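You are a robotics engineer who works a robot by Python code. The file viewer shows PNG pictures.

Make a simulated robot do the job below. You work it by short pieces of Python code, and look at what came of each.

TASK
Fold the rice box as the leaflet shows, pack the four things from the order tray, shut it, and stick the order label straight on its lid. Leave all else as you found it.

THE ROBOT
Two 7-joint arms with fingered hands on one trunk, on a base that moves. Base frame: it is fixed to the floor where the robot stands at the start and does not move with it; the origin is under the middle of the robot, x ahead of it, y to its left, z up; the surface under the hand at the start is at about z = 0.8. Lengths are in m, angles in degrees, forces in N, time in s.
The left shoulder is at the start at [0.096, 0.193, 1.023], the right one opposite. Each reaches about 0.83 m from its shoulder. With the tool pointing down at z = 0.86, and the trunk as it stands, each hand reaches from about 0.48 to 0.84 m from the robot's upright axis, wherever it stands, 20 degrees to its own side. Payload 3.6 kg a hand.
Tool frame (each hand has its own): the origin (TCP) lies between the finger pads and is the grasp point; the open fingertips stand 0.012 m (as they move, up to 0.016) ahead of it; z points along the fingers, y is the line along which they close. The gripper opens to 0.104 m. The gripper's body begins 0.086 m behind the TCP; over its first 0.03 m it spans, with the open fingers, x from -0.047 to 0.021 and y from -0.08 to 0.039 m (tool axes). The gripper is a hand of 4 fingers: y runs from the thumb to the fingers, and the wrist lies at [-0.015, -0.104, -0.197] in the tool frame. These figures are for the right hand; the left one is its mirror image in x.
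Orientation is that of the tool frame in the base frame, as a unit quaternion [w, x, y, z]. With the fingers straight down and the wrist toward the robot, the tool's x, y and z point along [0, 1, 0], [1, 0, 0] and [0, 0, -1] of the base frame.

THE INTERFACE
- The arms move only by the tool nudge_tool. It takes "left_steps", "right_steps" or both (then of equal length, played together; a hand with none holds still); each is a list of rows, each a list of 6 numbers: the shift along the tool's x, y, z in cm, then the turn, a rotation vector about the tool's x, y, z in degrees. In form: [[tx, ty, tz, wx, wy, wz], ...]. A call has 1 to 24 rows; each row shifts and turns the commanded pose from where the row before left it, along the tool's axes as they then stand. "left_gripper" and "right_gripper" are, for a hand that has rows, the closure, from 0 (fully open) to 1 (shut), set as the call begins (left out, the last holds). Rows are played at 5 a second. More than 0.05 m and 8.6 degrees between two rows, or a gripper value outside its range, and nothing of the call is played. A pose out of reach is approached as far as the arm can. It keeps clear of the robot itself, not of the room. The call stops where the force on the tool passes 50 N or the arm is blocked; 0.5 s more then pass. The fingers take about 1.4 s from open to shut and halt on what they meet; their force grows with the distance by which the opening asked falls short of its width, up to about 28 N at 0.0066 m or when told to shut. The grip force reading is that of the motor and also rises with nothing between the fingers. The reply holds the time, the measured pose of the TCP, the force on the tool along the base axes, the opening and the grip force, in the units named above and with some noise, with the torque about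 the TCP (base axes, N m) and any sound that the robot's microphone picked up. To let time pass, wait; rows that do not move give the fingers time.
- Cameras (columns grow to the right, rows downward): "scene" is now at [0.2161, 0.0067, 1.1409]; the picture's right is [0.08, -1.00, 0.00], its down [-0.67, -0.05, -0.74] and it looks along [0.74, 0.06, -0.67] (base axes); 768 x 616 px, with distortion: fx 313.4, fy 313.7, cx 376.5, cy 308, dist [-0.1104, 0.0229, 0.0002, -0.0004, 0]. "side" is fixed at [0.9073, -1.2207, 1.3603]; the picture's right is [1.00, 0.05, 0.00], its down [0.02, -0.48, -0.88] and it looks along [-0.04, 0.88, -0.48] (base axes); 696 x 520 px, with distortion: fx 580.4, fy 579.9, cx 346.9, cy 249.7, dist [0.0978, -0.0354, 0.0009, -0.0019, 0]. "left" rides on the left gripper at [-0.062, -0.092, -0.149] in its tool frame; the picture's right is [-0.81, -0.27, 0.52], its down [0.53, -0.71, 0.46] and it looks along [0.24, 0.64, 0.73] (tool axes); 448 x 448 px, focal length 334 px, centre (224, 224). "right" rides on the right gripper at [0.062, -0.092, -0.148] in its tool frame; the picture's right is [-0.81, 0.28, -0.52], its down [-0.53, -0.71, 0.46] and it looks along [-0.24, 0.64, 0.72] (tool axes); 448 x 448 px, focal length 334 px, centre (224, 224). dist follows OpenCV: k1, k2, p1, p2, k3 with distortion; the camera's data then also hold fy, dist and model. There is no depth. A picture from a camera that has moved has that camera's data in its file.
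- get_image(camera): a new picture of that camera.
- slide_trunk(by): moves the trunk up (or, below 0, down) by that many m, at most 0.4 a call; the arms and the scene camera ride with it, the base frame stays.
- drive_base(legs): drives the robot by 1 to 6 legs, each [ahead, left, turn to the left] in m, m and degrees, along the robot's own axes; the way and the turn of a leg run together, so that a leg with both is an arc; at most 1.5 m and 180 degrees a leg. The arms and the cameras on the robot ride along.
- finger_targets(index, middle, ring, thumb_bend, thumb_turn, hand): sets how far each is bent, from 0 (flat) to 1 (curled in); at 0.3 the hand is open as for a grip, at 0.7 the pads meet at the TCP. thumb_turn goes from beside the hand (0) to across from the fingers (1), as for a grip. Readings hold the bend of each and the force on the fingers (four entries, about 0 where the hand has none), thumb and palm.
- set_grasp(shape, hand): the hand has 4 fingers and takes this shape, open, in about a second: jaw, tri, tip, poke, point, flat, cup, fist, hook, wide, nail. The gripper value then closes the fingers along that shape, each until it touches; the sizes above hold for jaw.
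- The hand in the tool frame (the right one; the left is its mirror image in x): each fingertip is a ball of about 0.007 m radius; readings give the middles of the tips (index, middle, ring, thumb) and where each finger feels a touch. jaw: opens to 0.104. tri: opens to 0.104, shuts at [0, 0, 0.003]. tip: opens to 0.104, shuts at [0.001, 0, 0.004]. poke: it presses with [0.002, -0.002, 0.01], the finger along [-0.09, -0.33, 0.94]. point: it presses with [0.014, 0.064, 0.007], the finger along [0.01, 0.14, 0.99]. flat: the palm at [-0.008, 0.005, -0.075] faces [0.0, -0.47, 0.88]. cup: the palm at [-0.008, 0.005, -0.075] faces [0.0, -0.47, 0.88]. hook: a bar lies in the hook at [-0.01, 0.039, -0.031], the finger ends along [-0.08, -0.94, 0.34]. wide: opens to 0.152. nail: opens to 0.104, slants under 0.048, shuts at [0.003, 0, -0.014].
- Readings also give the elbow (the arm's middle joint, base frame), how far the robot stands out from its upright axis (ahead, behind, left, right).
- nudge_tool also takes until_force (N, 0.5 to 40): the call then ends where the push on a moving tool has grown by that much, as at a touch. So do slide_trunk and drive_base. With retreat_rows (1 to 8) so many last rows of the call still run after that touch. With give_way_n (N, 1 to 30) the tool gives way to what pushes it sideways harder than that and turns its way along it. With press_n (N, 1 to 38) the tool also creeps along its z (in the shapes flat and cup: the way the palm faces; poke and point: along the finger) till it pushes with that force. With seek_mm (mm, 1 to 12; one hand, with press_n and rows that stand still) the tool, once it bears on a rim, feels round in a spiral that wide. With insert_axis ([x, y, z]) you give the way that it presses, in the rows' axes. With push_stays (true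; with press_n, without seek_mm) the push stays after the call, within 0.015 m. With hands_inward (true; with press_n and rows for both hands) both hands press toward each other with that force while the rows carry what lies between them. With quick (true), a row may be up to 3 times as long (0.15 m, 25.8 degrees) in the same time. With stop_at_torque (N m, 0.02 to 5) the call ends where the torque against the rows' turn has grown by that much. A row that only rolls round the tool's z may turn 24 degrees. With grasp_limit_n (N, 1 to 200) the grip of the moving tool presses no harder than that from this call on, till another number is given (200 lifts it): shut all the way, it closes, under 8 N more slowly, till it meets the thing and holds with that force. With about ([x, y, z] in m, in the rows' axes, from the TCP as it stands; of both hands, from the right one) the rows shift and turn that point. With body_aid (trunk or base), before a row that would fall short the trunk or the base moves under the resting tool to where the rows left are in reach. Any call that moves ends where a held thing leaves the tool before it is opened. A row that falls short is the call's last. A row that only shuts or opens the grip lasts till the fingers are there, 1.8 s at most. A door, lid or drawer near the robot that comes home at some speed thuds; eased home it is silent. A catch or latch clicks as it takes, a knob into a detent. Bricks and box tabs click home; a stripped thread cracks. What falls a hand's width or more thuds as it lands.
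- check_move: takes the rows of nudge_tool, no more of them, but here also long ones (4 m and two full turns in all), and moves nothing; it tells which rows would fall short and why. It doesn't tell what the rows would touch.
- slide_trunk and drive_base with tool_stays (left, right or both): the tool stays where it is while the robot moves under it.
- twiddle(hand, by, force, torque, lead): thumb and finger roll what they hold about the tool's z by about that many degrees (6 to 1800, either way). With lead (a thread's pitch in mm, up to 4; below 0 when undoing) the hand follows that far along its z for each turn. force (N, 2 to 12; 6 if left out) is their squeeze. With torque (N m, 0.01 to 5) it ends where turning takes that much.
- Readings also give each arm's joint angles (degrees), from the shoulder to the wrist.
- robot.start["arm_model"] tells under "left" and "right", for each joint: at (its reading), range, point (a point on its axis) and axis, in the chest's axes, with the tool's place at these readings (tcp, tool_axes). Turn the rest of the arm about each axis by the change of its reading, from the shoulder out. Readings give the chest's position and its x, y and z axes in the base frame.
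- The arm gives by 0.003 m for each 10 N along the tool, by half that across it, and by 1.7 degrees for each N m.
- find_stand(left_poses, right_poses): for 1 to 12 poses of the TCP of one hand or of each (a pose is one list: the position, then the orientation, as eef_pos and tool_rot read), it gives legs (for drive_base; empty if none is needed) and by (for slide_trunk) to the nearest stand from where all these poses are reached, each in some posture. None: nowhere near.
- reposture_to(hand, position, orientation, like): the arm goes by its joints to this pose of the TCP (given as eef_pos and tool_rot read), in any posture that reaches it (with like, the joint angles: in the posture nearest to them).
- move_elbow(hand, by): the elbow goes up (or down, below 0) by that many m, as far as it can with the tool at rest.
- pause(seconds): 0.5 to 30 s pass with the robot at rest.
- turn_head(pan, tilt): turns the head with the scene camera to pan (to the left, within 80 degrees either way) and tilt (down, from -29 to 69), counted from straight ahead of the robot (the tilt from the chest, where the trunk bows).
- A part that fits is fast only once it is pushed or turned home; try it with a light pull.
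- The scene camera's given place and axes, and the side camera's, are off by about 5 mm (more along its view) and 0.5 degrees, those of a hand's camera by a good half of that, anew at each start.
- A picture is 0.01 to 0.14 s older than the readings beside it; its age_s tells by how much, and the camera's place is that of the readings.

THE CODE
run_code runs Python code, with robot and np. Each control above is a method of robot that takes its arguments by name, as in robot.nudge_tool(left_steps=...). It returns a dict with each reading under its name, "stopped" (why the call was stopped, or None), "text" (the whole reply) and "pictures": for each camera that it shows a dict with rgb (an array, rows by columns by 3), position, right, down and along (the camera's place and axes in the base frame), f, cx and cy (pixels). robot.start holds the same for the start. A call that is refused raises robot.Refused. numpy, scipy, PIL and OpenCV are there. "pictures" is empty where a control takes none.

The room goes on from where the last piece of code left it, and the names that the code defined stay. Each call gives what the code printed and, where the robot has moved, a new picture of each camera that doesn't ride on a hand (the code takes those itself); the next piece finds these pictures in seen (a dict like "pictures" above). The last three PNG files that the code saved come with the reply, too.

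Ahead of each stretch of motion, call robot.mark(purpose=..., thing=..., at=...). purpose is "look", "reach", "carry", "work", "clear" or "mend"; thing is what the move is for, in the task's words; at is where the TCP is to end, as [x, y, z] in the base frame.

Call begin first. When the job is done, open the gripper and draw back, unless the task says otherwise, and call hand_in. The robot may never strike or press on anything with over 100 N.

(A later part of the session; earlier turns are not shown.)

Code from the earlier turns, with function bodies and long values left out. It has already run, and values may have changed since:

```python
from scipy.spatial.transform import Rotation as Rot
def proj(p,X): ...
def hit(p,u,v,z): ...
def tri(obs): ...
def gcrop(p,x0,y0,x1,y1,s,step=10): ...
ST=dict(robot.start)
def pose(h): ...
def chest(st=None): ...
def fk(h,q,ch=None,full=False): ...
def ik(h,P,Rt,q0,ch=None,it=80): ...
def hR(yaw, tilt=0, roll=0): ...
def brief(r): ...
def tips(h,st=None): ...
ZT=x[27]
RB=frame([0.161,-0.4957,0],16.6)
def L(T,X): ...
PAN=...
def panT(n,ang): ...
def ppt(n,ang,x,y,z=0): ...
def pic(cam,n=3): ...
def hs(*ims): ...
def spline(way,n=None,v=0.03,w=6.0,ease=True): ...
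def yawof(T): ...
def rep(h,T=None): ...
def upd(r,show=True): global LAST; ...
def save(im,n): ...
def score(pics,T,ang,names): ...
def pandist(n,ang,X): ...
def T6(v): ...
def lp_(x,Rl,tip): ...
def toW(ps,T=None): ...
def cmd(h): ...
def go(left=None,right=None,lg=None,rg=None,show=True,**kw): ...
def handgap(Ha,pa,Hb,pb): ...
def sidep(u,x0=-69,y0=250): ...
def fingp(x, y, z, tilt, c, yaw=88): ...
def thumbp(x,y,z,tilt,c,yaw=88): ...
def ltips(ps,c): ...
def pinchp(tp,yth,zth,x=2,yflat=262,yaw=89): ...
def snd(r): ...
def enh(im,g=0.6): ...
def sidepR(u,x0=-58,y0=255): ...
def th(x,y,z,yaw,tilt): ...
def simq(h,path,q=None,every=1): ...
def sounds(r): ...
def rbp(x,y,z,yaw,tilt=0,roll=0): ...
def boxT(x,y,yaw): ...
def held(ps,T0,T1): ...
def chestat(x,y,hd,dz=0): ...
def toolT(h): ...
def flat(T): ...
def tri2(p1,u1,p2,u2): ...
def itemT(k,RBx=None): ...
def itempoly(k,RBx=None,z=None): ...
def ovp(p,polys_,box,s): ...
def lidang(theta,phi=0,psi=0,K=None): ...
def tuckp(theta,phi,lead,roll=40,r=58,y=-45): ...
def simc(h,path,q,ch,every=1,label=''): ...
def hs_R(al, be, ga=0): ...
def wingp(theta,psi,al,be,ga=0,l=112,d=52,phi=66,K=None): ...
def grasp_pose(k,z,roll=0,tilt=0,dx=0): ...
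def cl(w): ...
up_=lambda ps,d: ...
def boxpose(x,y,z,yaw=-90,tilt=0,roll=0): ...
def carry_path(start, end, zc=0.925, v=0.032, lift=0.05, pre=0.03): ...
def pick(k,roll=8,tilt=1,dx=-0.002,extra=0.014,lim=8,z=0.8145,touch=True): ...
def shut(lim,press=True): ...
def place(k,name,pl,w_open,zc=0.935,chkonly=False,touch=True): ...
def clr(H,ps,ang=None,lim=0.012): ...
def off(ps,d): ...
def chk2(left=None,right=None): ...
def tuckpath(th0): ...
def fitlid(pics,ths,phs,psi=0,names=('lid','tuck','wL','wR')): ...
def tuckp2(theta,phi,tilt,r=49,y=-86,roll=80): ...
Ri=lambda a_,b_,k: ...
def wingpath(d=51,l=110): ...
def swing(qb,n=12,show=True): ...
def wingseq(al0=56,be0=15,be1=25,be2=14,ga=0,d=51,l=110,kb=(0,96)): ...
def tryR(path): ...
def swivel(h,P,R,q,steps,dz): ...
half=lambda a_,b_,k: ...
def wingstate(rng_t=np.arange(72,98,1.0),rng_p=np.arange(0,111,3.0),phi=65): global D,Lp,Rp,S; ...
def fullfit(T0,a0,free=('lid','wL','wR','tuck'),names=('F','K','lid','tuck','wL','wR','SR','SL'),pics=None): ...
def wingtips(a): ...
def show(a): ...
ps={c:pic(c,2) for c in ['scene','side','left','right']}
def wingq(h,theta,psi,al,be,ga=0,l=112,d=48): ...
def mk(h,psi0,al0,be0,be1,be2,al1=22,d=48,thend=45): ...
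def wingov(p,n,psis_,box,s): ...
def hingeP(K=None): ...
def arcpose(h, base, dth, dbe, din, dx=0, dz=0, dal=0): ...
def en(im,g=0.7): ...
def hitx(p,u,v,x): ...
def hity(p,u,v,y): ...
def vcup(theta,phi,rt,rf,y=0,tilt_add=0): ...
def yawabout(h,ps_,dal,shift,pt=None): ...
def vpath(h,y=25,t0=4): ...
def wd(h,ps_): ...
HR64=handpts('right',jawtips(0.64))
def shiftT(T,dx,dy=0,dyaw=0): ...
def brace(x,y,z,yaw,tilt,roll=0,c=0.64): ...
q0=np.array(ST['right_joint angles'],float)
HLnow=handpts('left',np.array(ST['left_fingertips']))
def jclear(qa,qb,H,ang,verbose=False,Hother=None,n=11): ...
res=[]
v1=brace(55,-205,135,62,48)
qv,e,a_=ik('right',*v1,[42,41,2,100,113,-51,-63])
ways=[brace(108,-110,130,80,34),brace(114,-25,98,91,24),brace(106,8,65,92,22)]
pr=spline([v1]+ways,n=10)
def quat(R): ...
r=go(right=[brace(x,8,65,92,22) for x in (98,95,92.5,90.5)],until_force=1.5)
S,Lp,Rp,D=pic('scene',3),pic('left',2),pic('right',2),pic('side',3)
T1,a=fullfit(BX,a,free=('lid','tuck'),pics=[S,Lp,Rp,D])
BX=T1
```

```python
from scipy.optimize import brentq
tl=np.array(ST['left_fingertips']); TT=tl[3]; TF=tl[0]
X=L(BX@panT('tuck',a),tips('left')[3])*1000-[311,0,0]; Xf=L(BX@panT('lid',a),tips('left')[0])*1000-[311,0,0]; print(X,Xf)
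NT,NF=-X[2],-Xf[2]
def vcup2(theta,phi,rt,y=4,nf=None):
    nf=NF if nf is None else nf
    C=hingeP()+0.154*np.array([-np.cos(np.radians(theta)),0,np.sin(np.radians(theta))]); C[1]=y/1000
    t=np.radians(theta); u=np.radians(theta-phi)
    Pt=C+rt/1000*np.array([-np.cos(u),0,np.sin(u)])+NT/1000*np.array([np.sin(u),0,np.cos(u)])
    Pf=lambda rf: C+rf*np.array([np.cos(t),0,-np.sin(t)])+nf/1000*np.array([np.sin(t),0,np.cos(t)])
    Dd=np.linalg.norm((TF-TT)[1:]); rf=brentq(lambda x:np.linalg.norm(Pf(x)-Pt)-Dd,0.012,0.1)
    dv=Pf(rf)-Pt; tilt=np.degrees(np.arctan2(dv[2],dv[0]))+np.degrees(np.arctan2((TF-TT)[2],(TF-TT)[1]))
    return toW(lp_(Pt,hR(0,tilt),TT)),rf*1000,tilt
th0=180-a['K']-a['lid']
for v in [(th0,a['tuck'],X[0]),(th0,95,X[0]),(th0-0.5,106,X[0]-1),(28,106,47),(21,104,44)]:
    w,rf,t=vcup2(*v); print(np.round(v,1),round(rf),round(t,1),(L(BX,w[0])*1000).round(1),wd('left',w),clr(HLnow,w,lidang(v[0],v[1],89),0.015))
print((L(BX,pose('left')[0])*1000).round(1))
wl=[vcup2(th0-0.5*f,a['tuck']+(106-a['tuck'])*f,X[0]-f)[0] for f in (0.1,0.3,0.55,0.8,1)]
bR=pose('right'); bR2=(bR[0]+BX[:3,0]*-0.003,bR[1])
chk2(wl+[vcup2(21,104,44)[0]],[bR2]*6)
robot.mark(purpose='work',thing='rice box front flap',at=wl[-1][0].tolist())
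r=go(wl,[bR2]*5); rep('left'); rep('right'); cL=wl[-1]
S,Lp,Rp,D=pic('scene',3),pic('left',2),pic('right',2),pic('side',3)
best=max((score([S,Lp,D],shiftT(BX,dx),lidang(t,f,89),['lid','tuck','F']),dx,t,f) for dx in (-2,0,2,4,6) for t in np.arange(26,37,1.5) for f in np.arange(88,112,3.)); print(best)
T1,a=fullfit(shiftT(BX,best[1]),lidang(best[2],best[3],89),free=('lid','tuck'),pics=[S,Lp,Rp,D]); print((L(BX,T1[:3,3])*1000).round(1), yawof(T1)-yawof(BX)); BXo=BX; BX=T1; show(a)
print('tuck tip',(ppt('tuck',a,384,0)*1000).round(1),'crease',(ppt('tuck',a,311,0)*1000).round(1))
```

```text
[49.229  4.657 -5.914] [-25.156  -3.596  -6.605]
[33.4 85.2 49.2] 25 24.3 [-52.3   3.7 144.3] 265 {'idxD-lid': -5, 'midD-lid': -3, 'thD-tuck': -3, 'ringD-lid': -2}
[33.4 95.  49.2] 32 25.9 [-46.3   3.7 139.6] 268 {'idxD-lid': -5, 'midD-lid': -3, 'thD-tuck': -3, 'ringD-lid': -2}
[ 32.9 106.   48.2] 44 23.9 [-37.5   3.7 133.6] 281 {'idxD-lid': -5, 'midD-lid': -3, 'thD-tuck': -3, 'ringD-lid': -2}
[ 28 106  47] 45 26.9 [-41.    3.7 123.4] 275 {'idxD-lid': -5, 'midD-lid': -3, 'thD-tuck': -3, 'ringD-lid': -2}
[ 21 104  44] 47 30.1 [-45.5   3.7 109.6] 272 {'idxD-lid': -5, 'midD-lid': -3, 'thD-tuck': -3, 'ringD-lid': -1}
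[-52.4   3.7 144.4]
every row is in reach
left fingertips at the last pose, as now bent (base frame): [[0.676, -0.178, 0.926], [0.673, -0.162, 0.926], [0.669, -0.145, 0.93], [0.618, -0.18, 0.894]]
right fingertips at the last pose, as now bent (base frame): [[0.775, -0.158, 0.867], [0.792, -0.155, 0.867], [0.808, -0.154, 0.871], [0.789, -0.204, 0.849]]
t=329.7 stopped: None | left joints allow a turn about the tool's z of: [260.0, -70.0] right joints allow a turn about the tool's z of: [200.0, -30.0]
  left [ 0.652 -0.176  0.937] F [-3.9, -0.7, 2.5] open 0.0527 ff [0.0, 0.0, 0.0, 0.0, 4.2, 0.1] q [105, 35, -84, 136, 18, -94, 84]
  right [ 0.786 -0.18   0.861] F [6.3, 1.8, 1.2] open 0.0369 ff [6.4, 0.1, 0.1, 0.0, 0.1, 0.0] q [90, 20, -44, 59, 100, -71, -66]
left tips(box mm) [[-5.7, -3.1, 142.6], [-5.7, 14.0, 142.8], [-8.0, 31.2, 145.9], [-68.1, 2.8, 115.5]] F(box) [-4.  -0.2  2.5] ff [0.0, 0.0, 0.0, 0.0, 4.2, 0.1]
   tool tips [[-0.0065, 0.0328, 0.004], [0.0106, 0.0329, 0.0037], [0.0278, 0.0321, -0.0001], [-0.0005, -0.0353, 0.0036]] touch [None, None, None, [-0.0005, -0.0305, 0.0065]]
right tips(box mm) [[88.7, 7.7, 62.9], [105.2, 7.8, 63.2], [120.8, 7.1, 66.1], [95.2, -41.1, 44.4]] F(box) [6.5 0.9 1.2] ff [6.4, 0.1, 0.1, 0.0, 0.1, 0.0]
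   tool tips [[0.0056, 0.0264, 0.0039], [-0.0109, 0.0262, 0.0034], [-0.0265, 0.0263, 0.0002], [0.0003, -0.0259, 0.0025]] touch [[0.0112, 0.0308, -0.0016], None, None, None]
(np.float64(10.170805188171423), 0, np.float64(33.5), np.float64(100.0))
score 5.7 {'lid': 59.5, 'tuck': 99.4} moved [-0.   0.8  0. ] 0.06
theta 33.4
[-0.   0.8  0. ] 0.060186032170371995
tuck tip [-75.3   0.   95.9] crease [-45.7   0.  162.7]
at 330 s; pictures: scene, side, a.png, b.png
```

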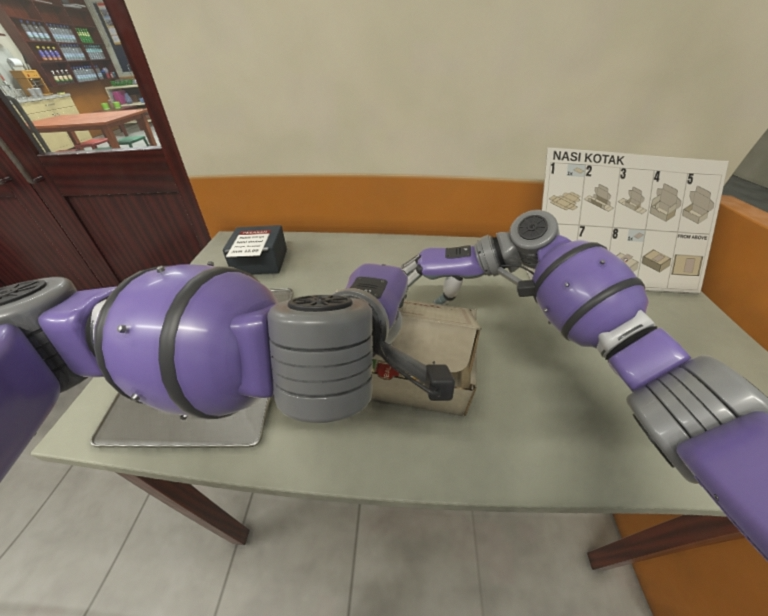

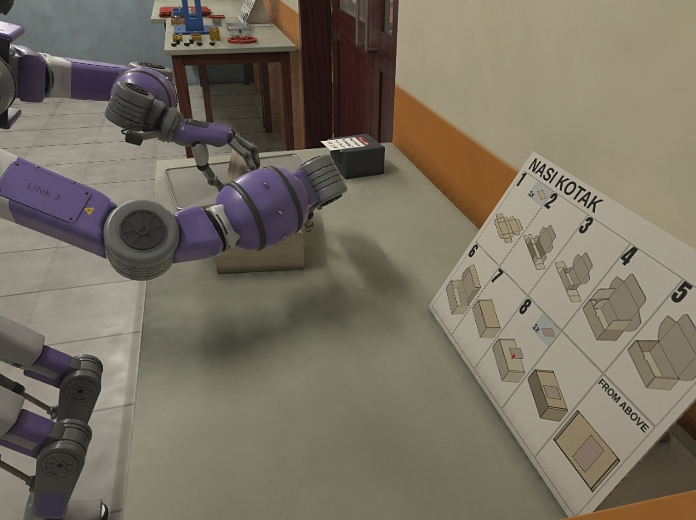

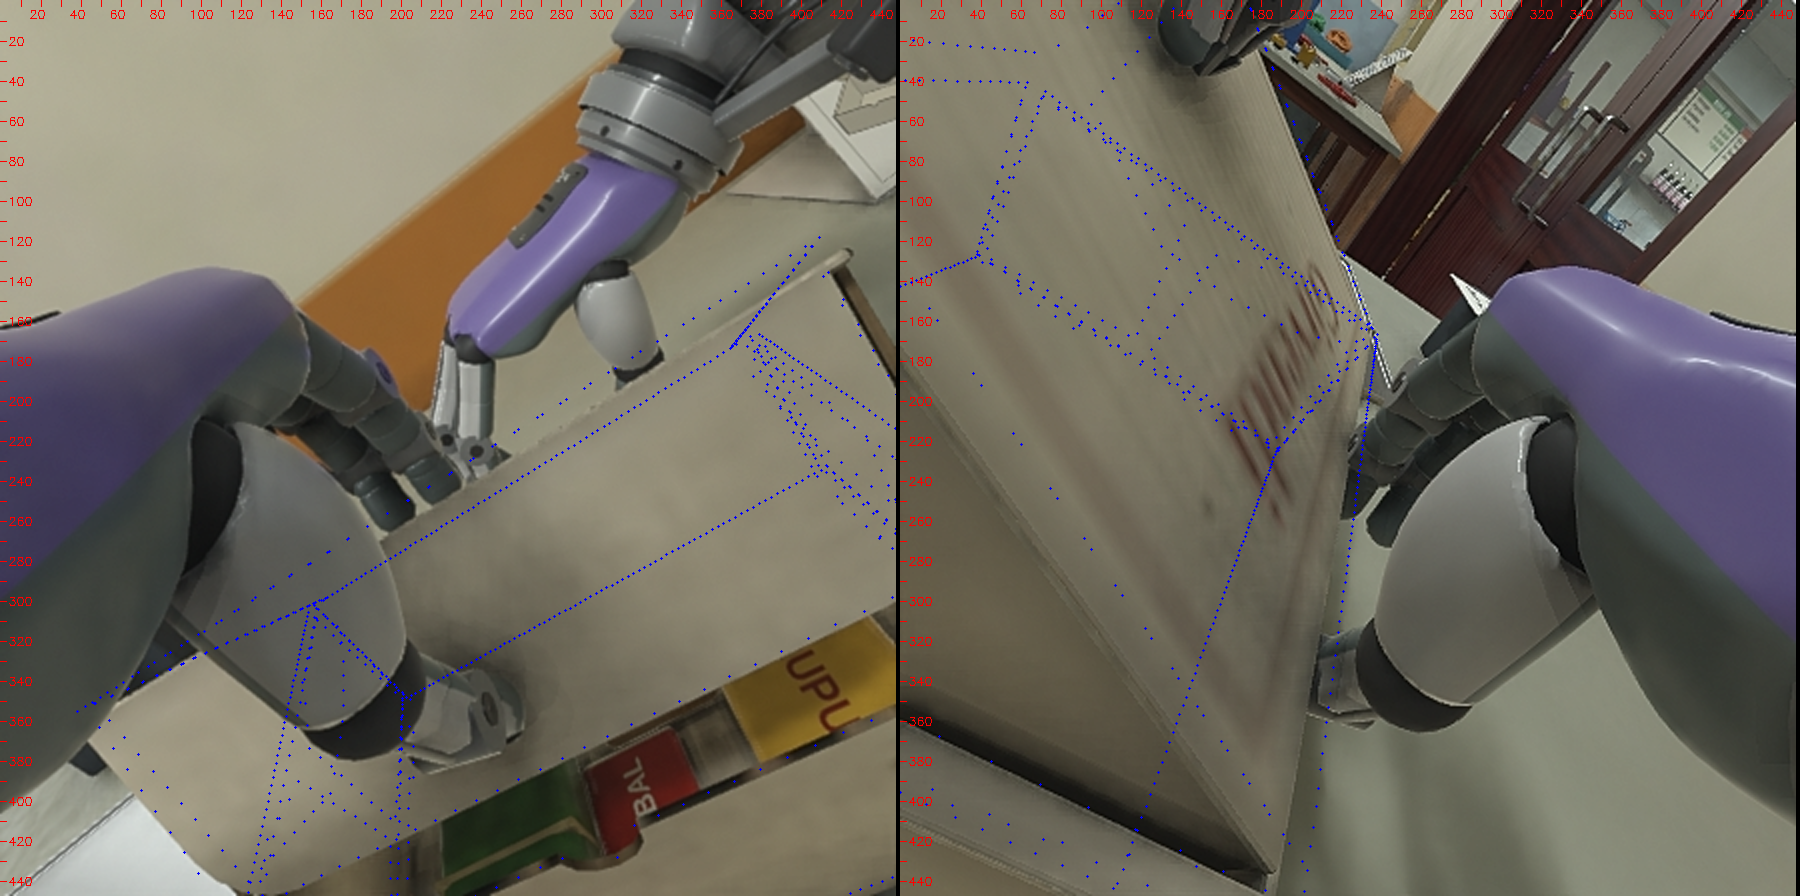

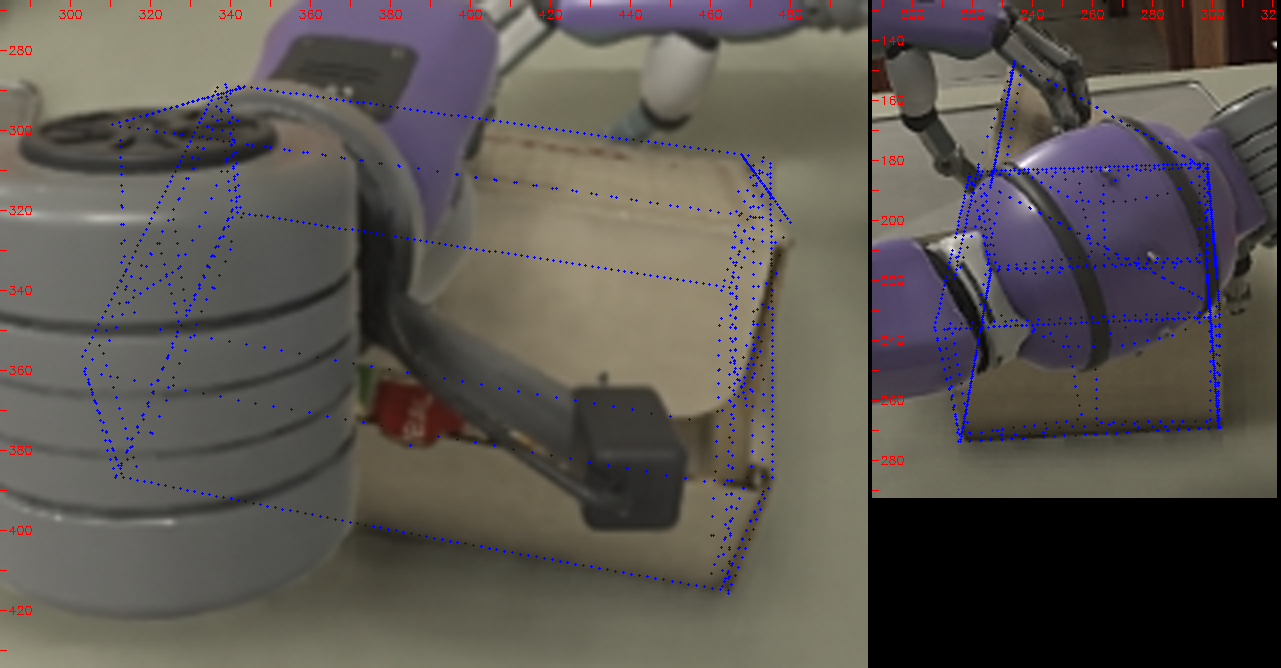

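```python
wl=[vcup2(t,f,rt)[0] for t,f,rt in ((30,106.5,47.5),(26.5,106.5,46.5),(23,106,45),(19.5,105,43.5))]
robot.mark(purpose='work',thing='rice box lid and front flap',at=wl[-1][0].tolist())
r=go(wl,left_from=cL,until_force=8); rep('left'); rep('right'); cL=wl[-1] if not r['stopped'] else cmd('left')
S,Lp,Rp,D=pic('scene',3),pic('left',2),pic('right',2),pic('side',3)
best=max((score([S,Lp,Rp,D],BX,lidang(t,f,89),['lid','tuck']),t,f) for t in np.arange(15,30,1.) for f in np.arange(88,112,3.)); print(best)
a=lidang(best[1],best[2],89); show(a)
print('tuck tip',(ppt('tuck',a,384,0)*1000).round(1),'crease',(ppt('tuck',a,311,0)*1000).round(1))
```

```text
t=331.3 stopped: None | left joints allow a turn about the tool's z of: [90.0, -80.0]
  left [ 0.643 -0.177  0.91 ] F [-3.0, 0.4, 3.2] open 0.0523 ff [1.5, 1.3, 0.1, 0.1, 3.2, 0.1] q [100, 36, -92, 138, 0, -94, 89]
  right [ 0.786 -0.18   0.86 ] F [3.8, 0.4, 1.3] open 0.037 ff [4.6, 0.0, 0.0, 0.0, 0.0, 0.0] q [90, 20, -44, 59, 100, -71, -66]
left tips(box mm) [[-16.4, -2.8, 119.6], [-16.6, 14.3, 119.8], [-19.3, 31.5, 122.5], [-74.0, 2.6, 86.0]] F(box) [-2.9  0.8  3.2] ff [1.5, 1.3, 0.1, 0.1, 3.2, 0.1]
   tool tips [[-0.0065, 0.0328, 0.004], [0.0106, 0.0329, 0.0037], [0.0278, 0.0321, -0.0001], [-0.0007, -0.0338, 0.0032]] touch [[-0.0049, 0.0297, 0.008], [0.0112, 0.0287, 0.0074], None, [-0.0003, -0.0303, 0.0062]]
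right tips(box mm) [[88.2, 6.9, 62.8], [104.7, 7.0, 63.1], [120.3, 6.3, 66.0], [94.7, -41.9, 44.3]] F(box) [ 3.8 -0.1  1.3] ff [4.6, 0.0, 0.0, 0.0, 0.0, 0.0]
   tool tips [[0.0056, 0.0264, 0.0039], [-0.0109, 0.0262, 0.0034], [-0.0265, 0.0263, 0.0002], [0.0003, -0.0259, 0.0025]] touch [[0.0124, 0.0299, -0.0018], None, None, None]
(np.float64(8.944381027667205), np.float64(24.0), np.float64(91.0))
tuck tip [-86.3   0.   73.3] crease [-57.8   0.  140.5]
at 331 s; pictures: scene, side, a.png, b.png
```

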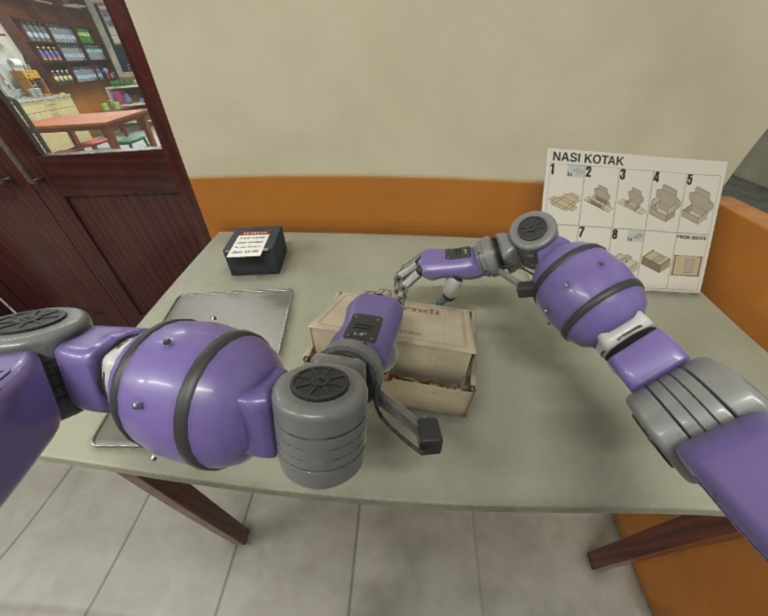

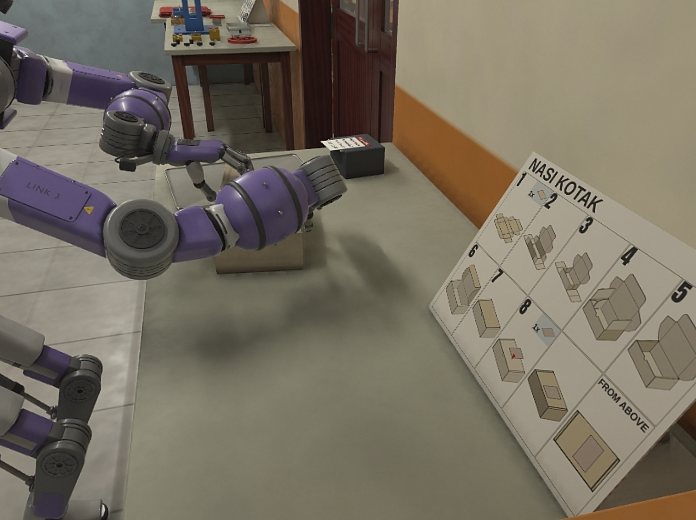

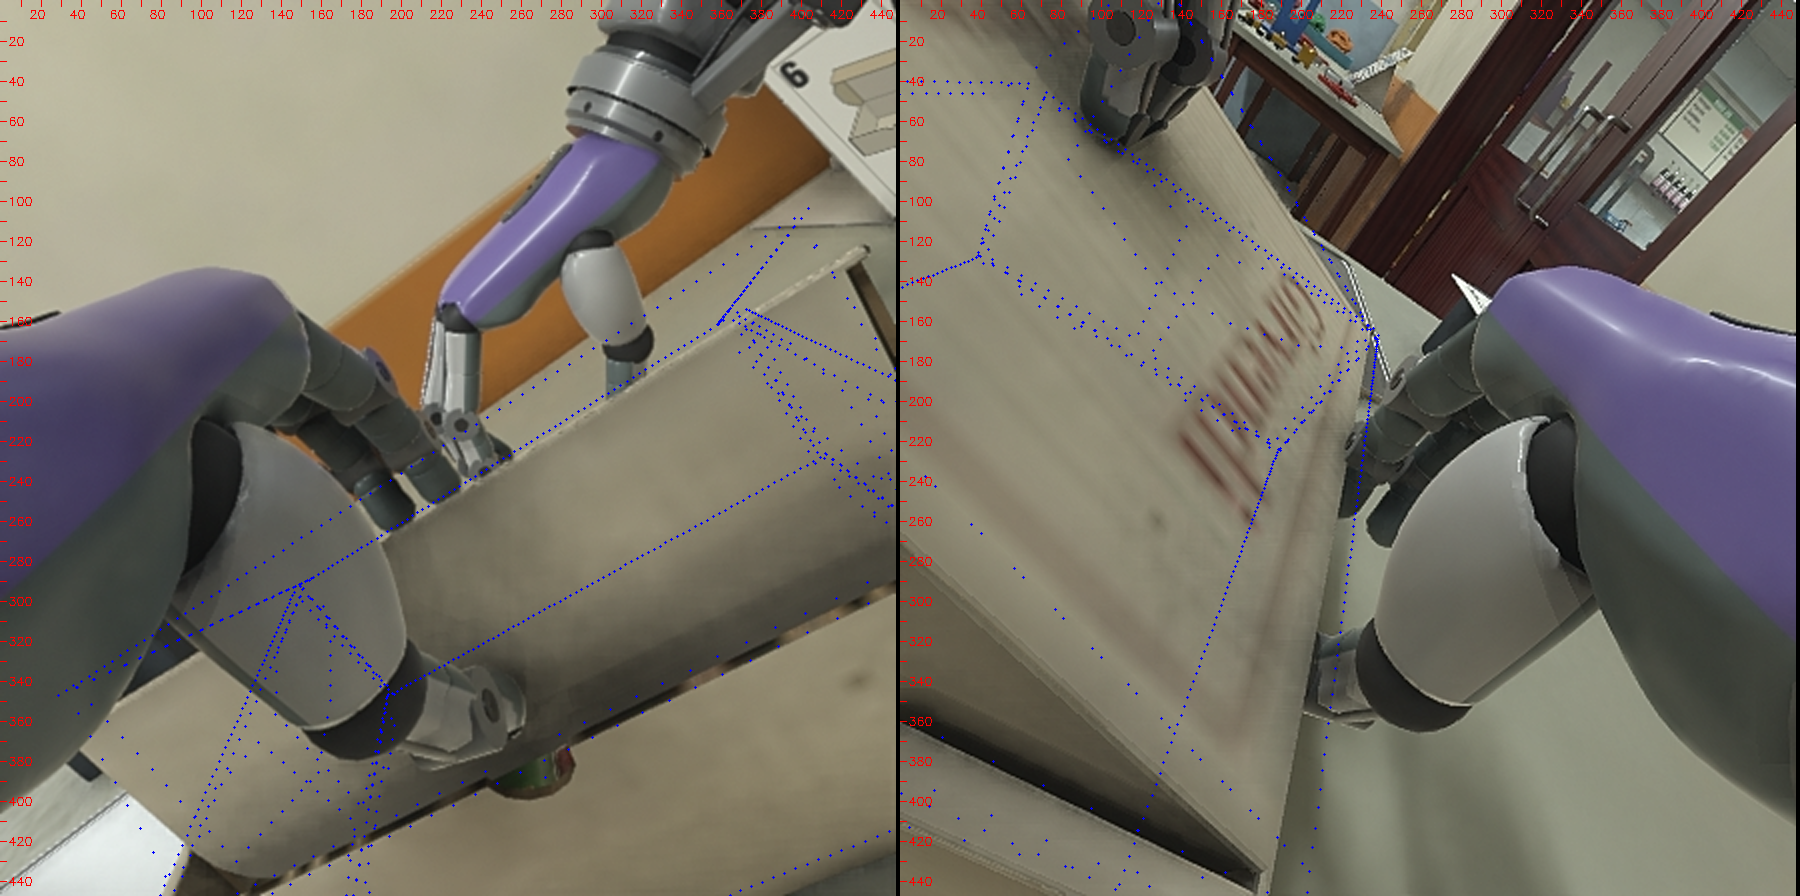

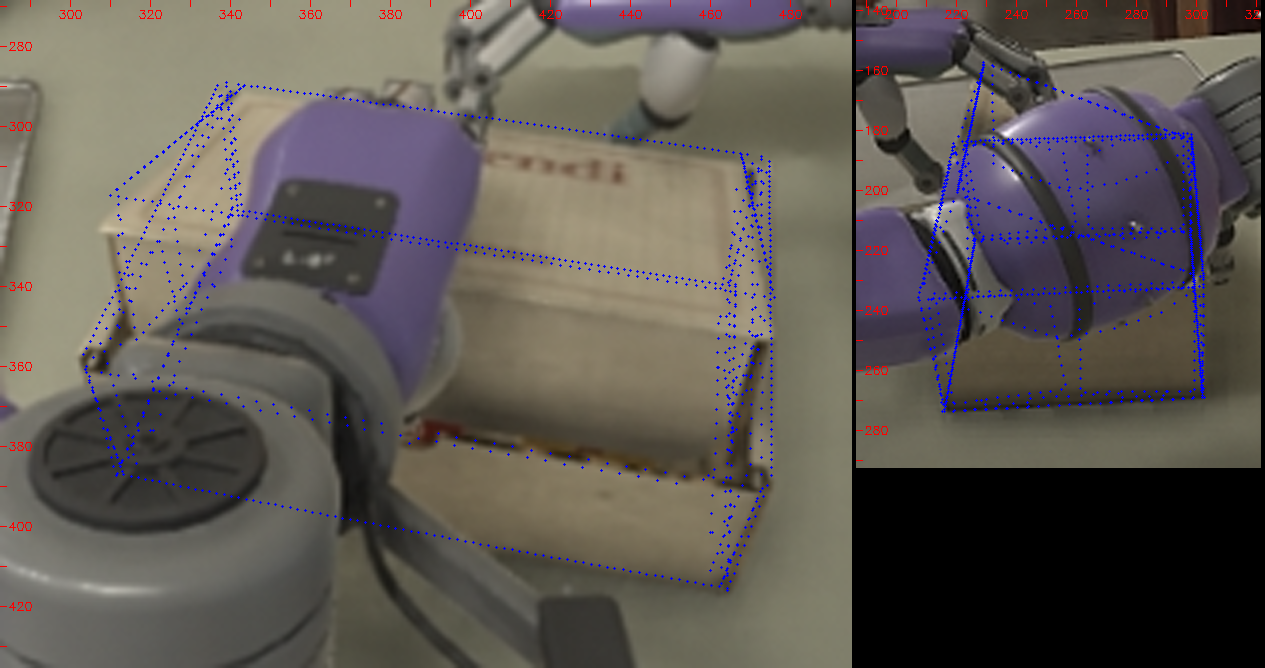

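```python
th0=19.0; a=lidang(th0,101,89)
Xf=L(BX@panT('lid',a),tips('left')[0])*1000; print(Xf-[311,0,0])
Rl=BX[:3,:3].T@cL[1]; t0=np.degrees(np.arctan2(Rl[2,1],Rl[0,1])); print(t0)
def lidpress(theta,tilt,dl=0):
    return toW(lp_(ppt('lid',lidang(theta),Xf[0]+dl,Xf[1],Xf[2]-0),hR(0,tilt),TF))
wl=[lidpress(t,tt,dl) for t,tt,dl in ((17.5,25,0),(15.5,18,1),(12.5,10,2),(9,3,3),(5.5,-3,4),(2.5,-7,4.5),(0,-9,4.5))]
for w,t in zip(wl,(17.5,15.5,12.5,9,5.5,2.5,0)): print(t,(L(BX,w[0]+w[1]@TT)*1000).round(),clr(HLnow,w,lidang(t,90,89),0.015),handgap(HLnow,w,HR64,pose('right'))[2])
chk2(wl)
robot.mark(purpose='work',thing='rice box lid',at=wl[-1][0].tolist())
r=go(wl,left_from=cL,until_force=12); rep('left'); rep('right'); cL=wl[-1] if not r['stopped'] else cmd('left')
S,Lp,Rp,D=pic('scene',3),pic('left',2),pic('right',2),pic('side',3)
a=lidang(0,90,89); show(a)
```

```text
[-46.476  -2.819  -7.079]
30.800083364748126
17.5 [-77.   4.  90.] {'thD-tuck': -7, 'idxD-lid': -4, 'midD-lid': -3, 'ringD-lid': 0} 83
15.5 [-82.   4.  94.] {'idxD-lid': -4, 'midD-lid': -3, 'ringD-lid': 0, 'thD-tuck': 1} 83
12.5 [-87.   4.  98.] {'idxD-lid': -4, 'midD-lid': -3, 'ringD-lid': 1, 'thD-tuck': 7} 83
9 [-91.   4.  99.] {'idxD-lid': -4, 'midD-lid': -3, 'ringD-lid': 1, 'idxM-lid': 12} 80
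5.5 [-93.   4. 100.] {'midD-lid': -3, 'idxD-lid': -3, 'ringD-lid': 1, 'idxM-lid': 11} 78
2.5 [-94.   4.  98.] {'midD-lid': -3, 'idxD-lid': -3, 'ringD-lid': 1, 'idxM-lid': 10} 77
0 [-94.   4.  96.] {'midD-lid': -3, 'idxD-lid': -3, 'ringD-lid': 1, 'idxM-lid': 9} 75
every row is in reach
left fingertips at the last pose, as now bent (base frame): [[0.663, -0.179, 0.889], [0.661, -0.162, 0.889], [0.659, -0.145, 0.893], [0.597, -0.182, 0.9]]
t=333.2 stopped: None | left joints allow a turn about the tool's z of: [220.0, -130.0]
  left [ 0.628 -0.177  0.899] F [-1.7, 0.4, 3.7] open 0.0506 ff [1.9, 0.3, 0.0, 0.1, 0.0, 0.0] q [107, 32, -76, 120, 54, -94, 74]
  right [ 0.784 -0.181  0.863] F [-0.1, -0.4, 0.2] open 0.0366 ff [0.2, 0.0, 0.0, 0.1, 0.0, 0.1] q [90, 20, -44, 59, 100, -71, -66]
left tips(box mm) [[-30.0, -1.4, 86.7], [-29.3, 15.4, 86.4], [-29.5, 32.7, 90.2], [-95.2, 4.2, 96.7]] F(box) [-1.6  0.6  3.7] ff [1.9, 0.3, 0.0, 0.1, 0.0, 0.0]
   tool tips [[-0.0062, 0.0322, 0.0036], [0.0106, 0.0329, 0.0037], [0.0278, 0.0321, -0.0001], [-0.0007, -0.0338, 0.0032]] touch [[-0.0088, 0.0341, 0.0126], [0.0076, 0.0315, 0.0118], None, None]
right tips(box mm) [[86.1, 6.0, 64.1], [102.7, 6.0, 65.2], [118.4, 5.4, 68.1], [93.1, -43.0, 46.4]] F(box) [-0.2 -0.4  0.2] ff [0.2, 0.0, 0.0, 0.1, 0.0, 0.1]
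   tool tips [[0.0057, 0.0263, 0.0047], [-0.0109, 0.0262, 0.0034], [-0.0265, 0.0263, 0.0002], [0.0003, -0.0259, 0.0025]] touch None
at 333 s; pictures: scene, side, a.png, b.png
```

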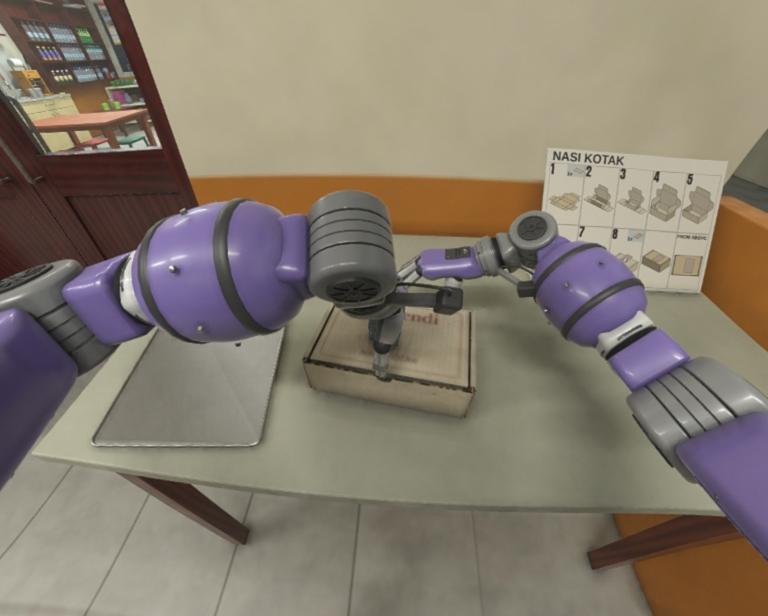

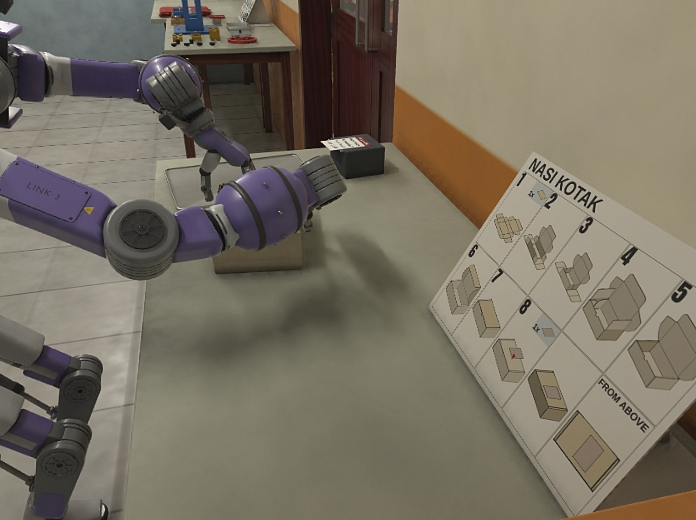

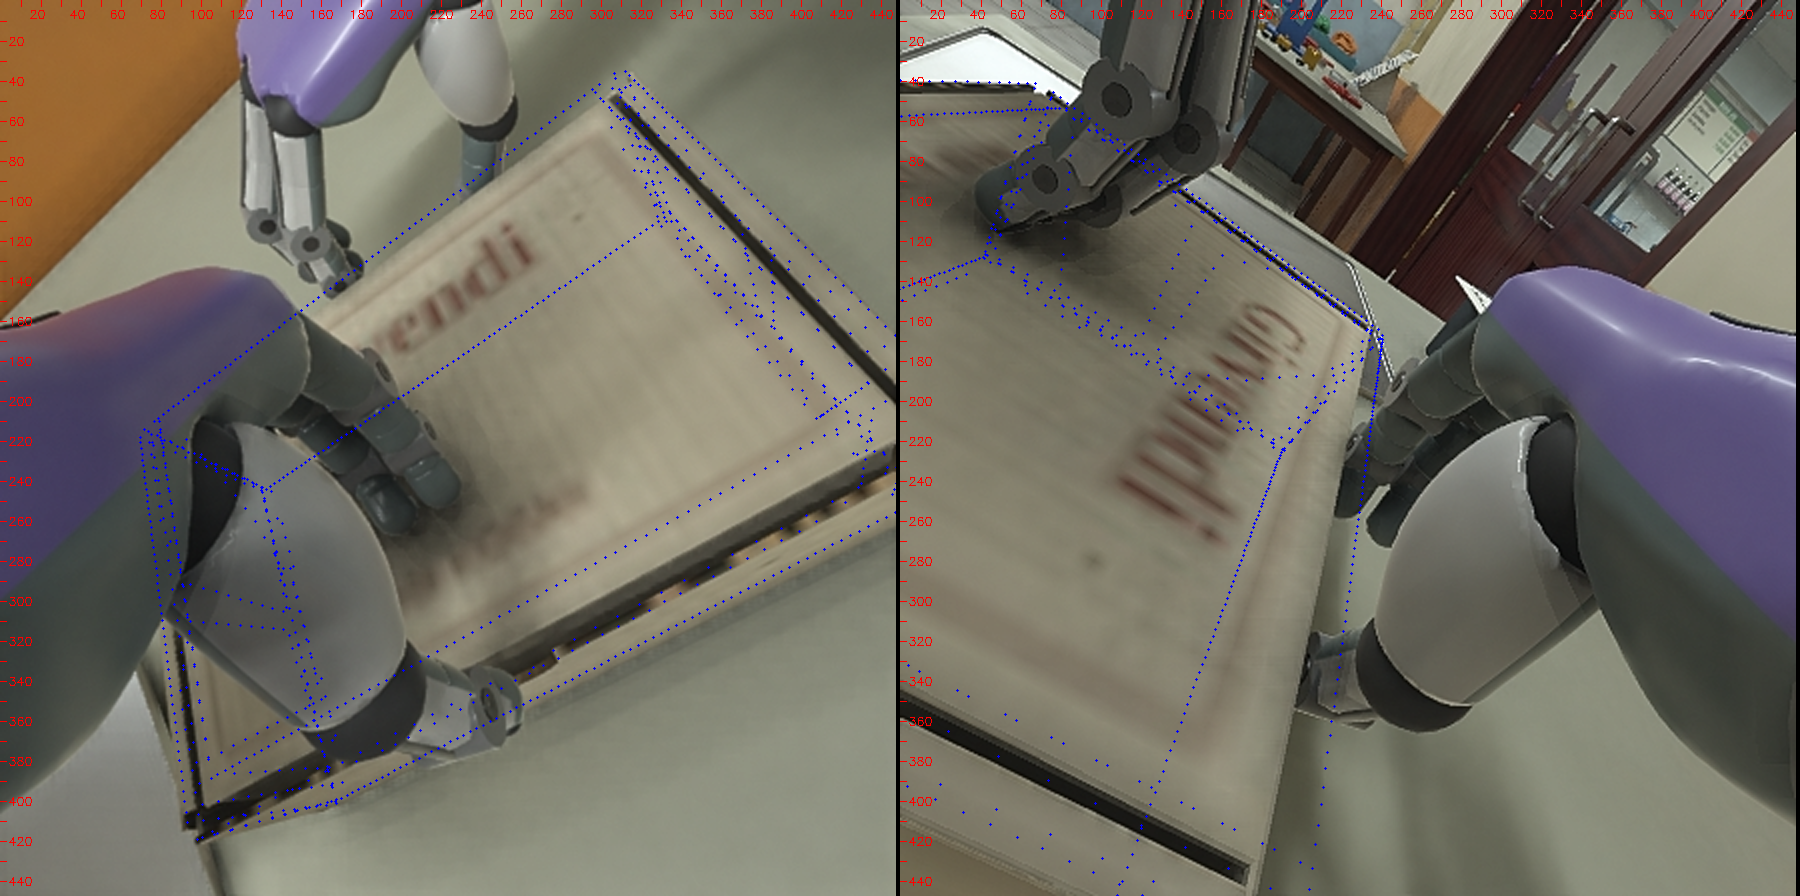

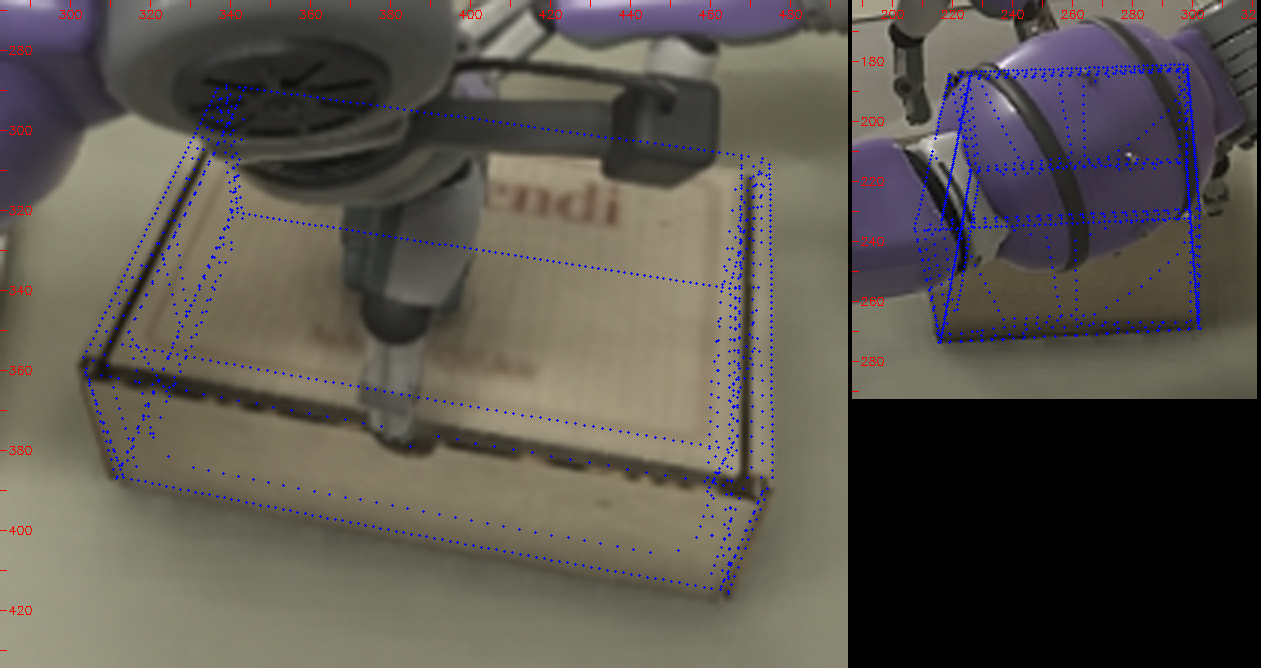

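```python
D=pic('side',8); DL=D
save(gcrop(D,312,122,396,186,16),'a.png')
save(hs(gcrop(ps['scene'],215,218,295,280,10),gcrop(Rp,262,126,312,176,12)),'b.png')
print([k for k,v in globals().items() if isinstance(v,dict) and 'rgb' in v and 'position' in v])
```

```text
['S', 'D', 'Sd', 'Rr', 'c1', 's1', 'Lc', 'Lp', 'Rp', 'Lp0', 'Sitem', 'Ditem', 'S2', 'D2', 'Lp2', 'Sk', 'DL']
at 333 s; pictures: a.png, b.png
```

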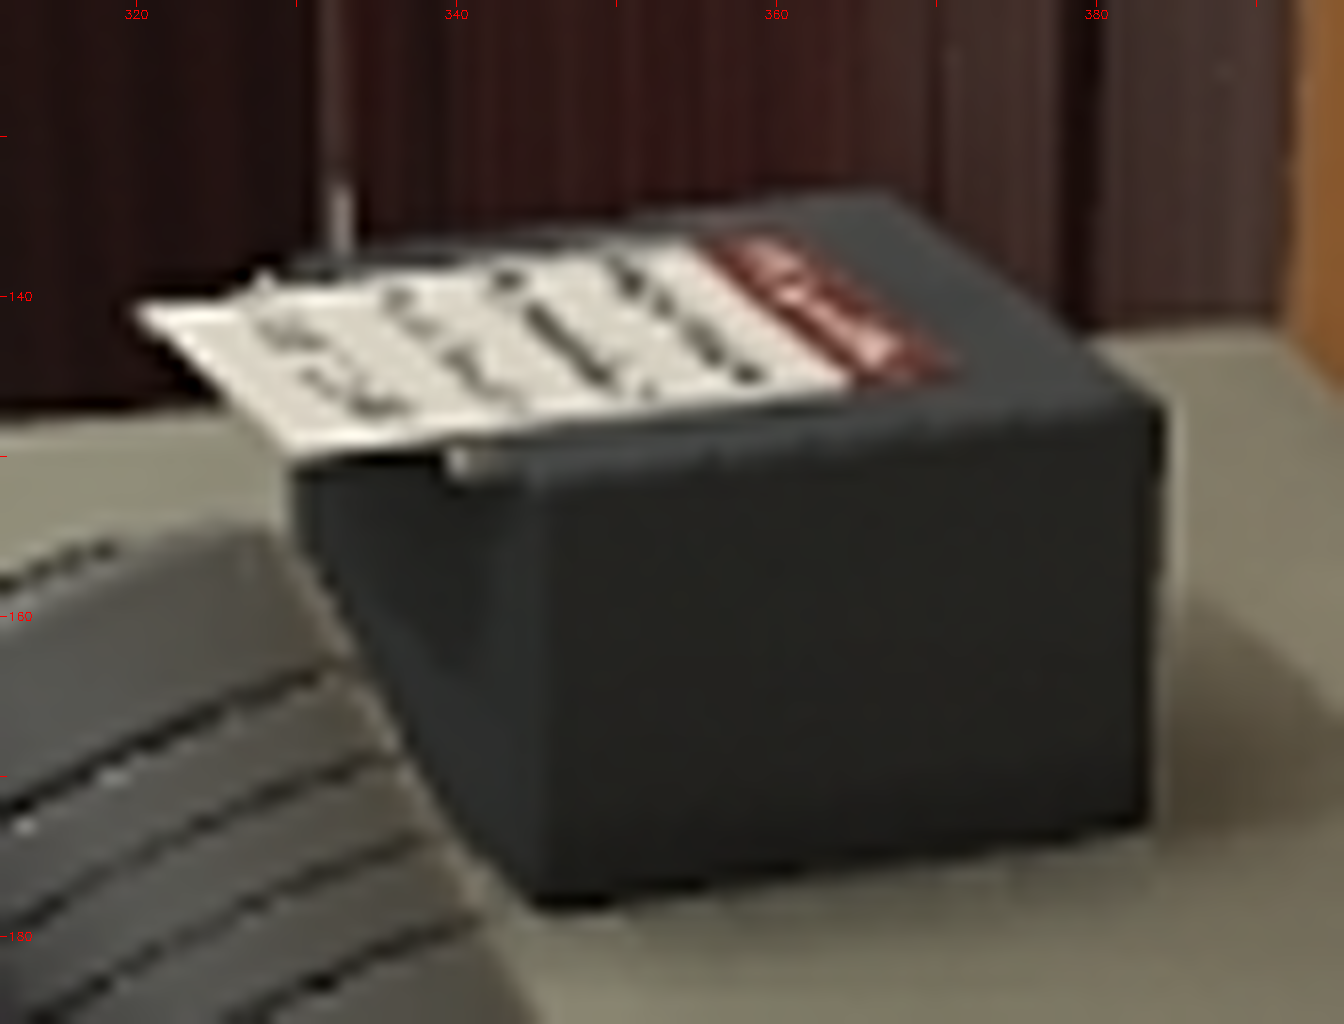

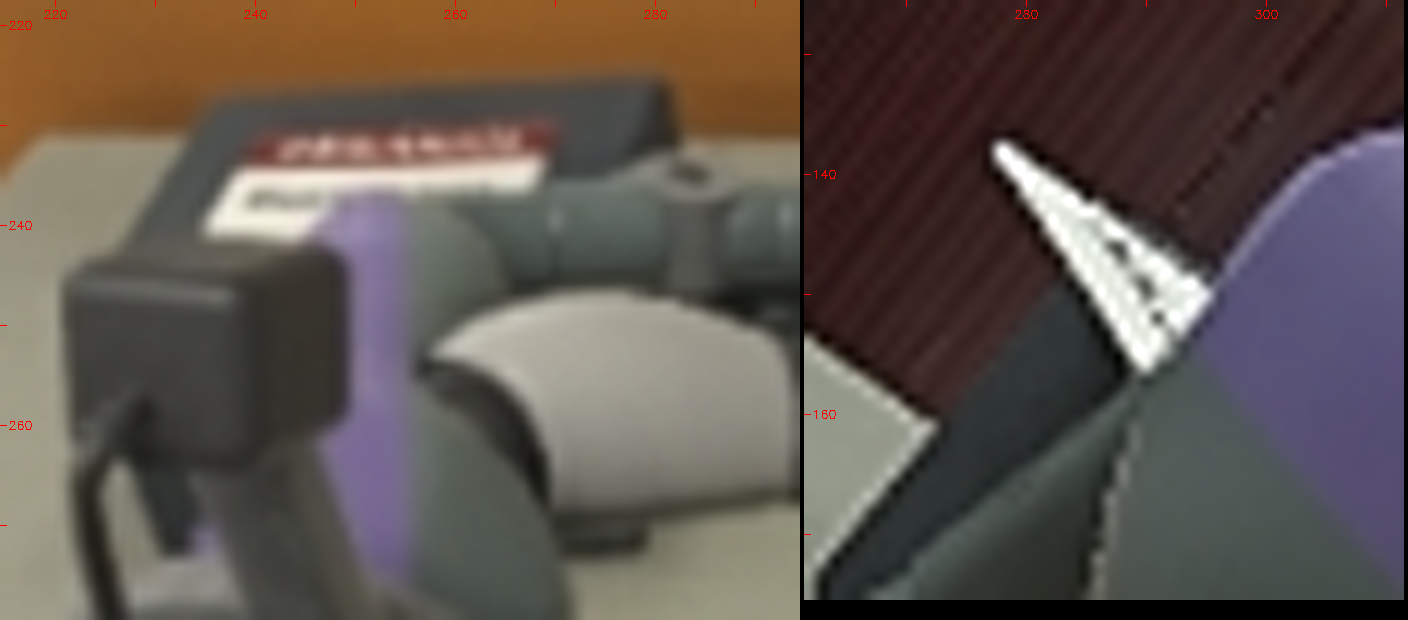

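```python
NL=tri([(DL,319.7,140.6),(Rp,277.3,137.3)]); FL=tri([(DL,360.7,135.6),(ps['scene'],240.5,230.7)]); FR=tri([(DL,372,144.7),(ps['scene'],271,229.5)])
for n,t in (('NL',NL),('FL',FL),('FR',FR)): print(n,t[0].round(4),L(RB,t[0]).round(4),t[1])
zl=(FL[0][2]+FR[0][2])/2
for n,uv in (('NL',(319.7,140.6)),('NR',(330,150)),('FL',(360.7,135.6)),('FR',(372,144.7))): print(n,hit(DL,*uv,zl).round(4))
print('disp bottom',hit(DL,345,178.4,0.8026).round(4),hit(DL,383.2,173,0.8026).round(4))
ims=[]
for k in ('Sitem','S2','Sk','Sd'):
    p=globals()[k]; uv=proj(p,np.array([FL[0]]))[0]; print(k,uv,p['position'].round(3))
    if 40<uv[0]<700: ims.append(gcrop(p,int(uv[0])-35,int(uv[1])-15,int(uv[0])+55,int(uv[1])+55,7))
save(hs(*ims[:3]),'a.png')
```

```text
NL [0.782 0.252 0.877] [0.808 0.539 0.877] [array([0.1, 0.1]), array([-0. , -0.2])]
FL [0.888 0.291 0.878] [0.922 0.546 0.878] [array([-0.1,  0.3]), array([-0.1, -0.3])]
FR [0.918 0.22  0.877] [0.93  0.47  0.877] [array([-0.1,  0.3]), array([-0.1, -0.3])]
NL [0.782 0.25  0.878]
NR [0.813 0.177 0.878]
FL [0.888 0.295 0.878]
FR [0.918 0.221 0.878]
disp bottom [0.85  0.176 0.803] [0.949 0.216 0.803]
Sitem [211.023 245.447] [ 0.312 -0.458  1.346]
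S2 [255.705 259.331] [ 0.331 -0.276  1.346]
Sk [240.506 230.444] [ 0.361 -0.267  1.239]
Sd [360.594 135.915] [ 0.898 -1.221  1.362]
at 333 s; pictures: a.png
```

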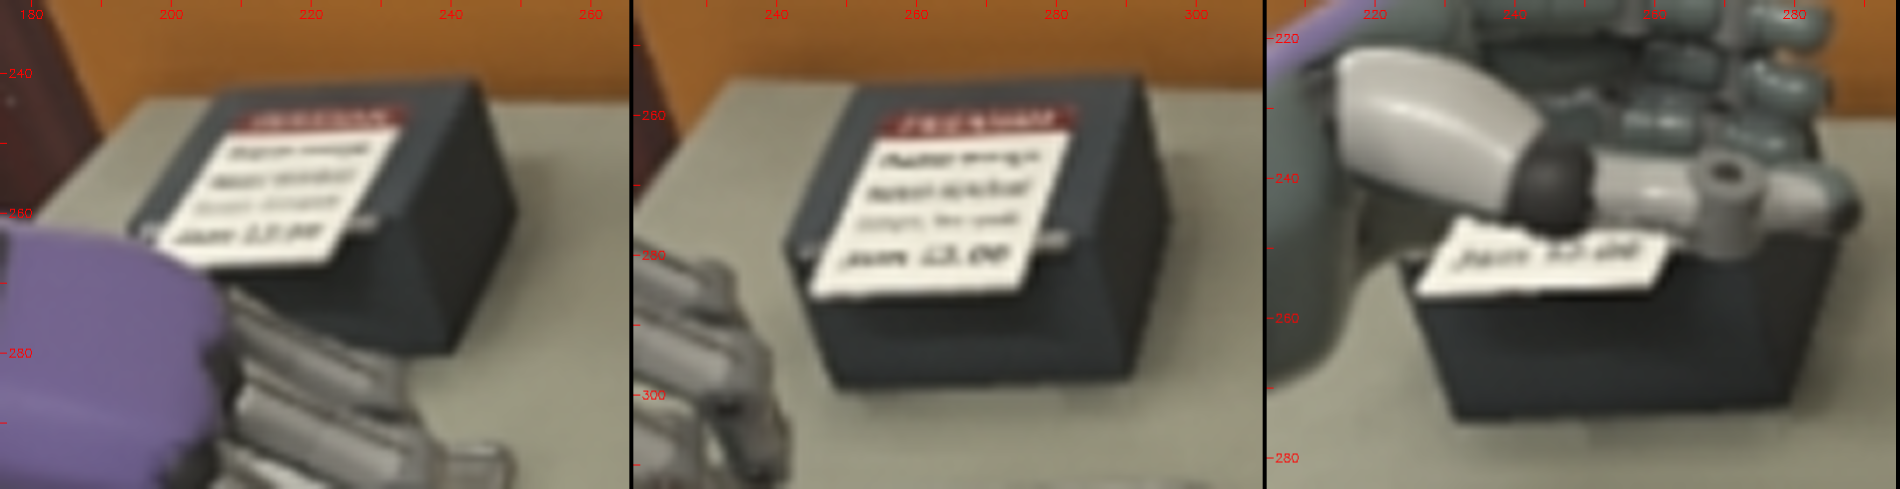

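```python
b=cL
robot.mark(purpose='work',thing='rice box lid',at=(b[0]-[0,0,0.004]).tolist())
r=go([(b[0]-[0,0,d],b[1]) for d in (0.0015,0.003,0.0045)],left_from=b,until_force=5); rep('left')
Rp=pic('right',3); Lp=pic('left',3)
save(hs(gcrop(Lp,0,0,448,448,2),gcrop(Rp,0,0,448,448,2)),'a.png')
```

```text
t=334.2 stopped: None | left joints allow a turn about the tool's z of: [220.0, -130.0]
  left [ 0.629 -0.178  0.895] F [-0.1, 0.5, 4.0] open 0.0516 ff [4.4, 0.0, 0.0, 0.0, 0.0, 0.0] q [107, 32, -76, 120, 54, -94, 75]
  right [ 0.784 -0.181  0.862] F [1.3, -0.4, -0.1] open 0.0366 ff [0.1, 0.1, 0.0, 0.0, 0.0, 0.0] q [90, 20, -44, 59, 100, -71, -66]
left tips(box mm) [[-28.2, -1.9, 82.6], [-28.7, 15.1, 82.1], [-29.1, 32.4, 85.9], [-94.6, 3.5, 92.3]] F(box) [-0.   0.5  4. ] ff [4.4, 0.0, 0.0, 0.0, 0.0, 0.0]
   tool tips [[-0.0064, 0.0332, 0.0033], [0.0106, 0.0329, 0.0037], [0.0278, 0.0321, -0.0001], [-0.0007, -0.0338, 0.0032]] touch [[-0.0105, 0.0354, 0.0118], None, None, None]
at 334 s; pictures: scene, side, a.png
```

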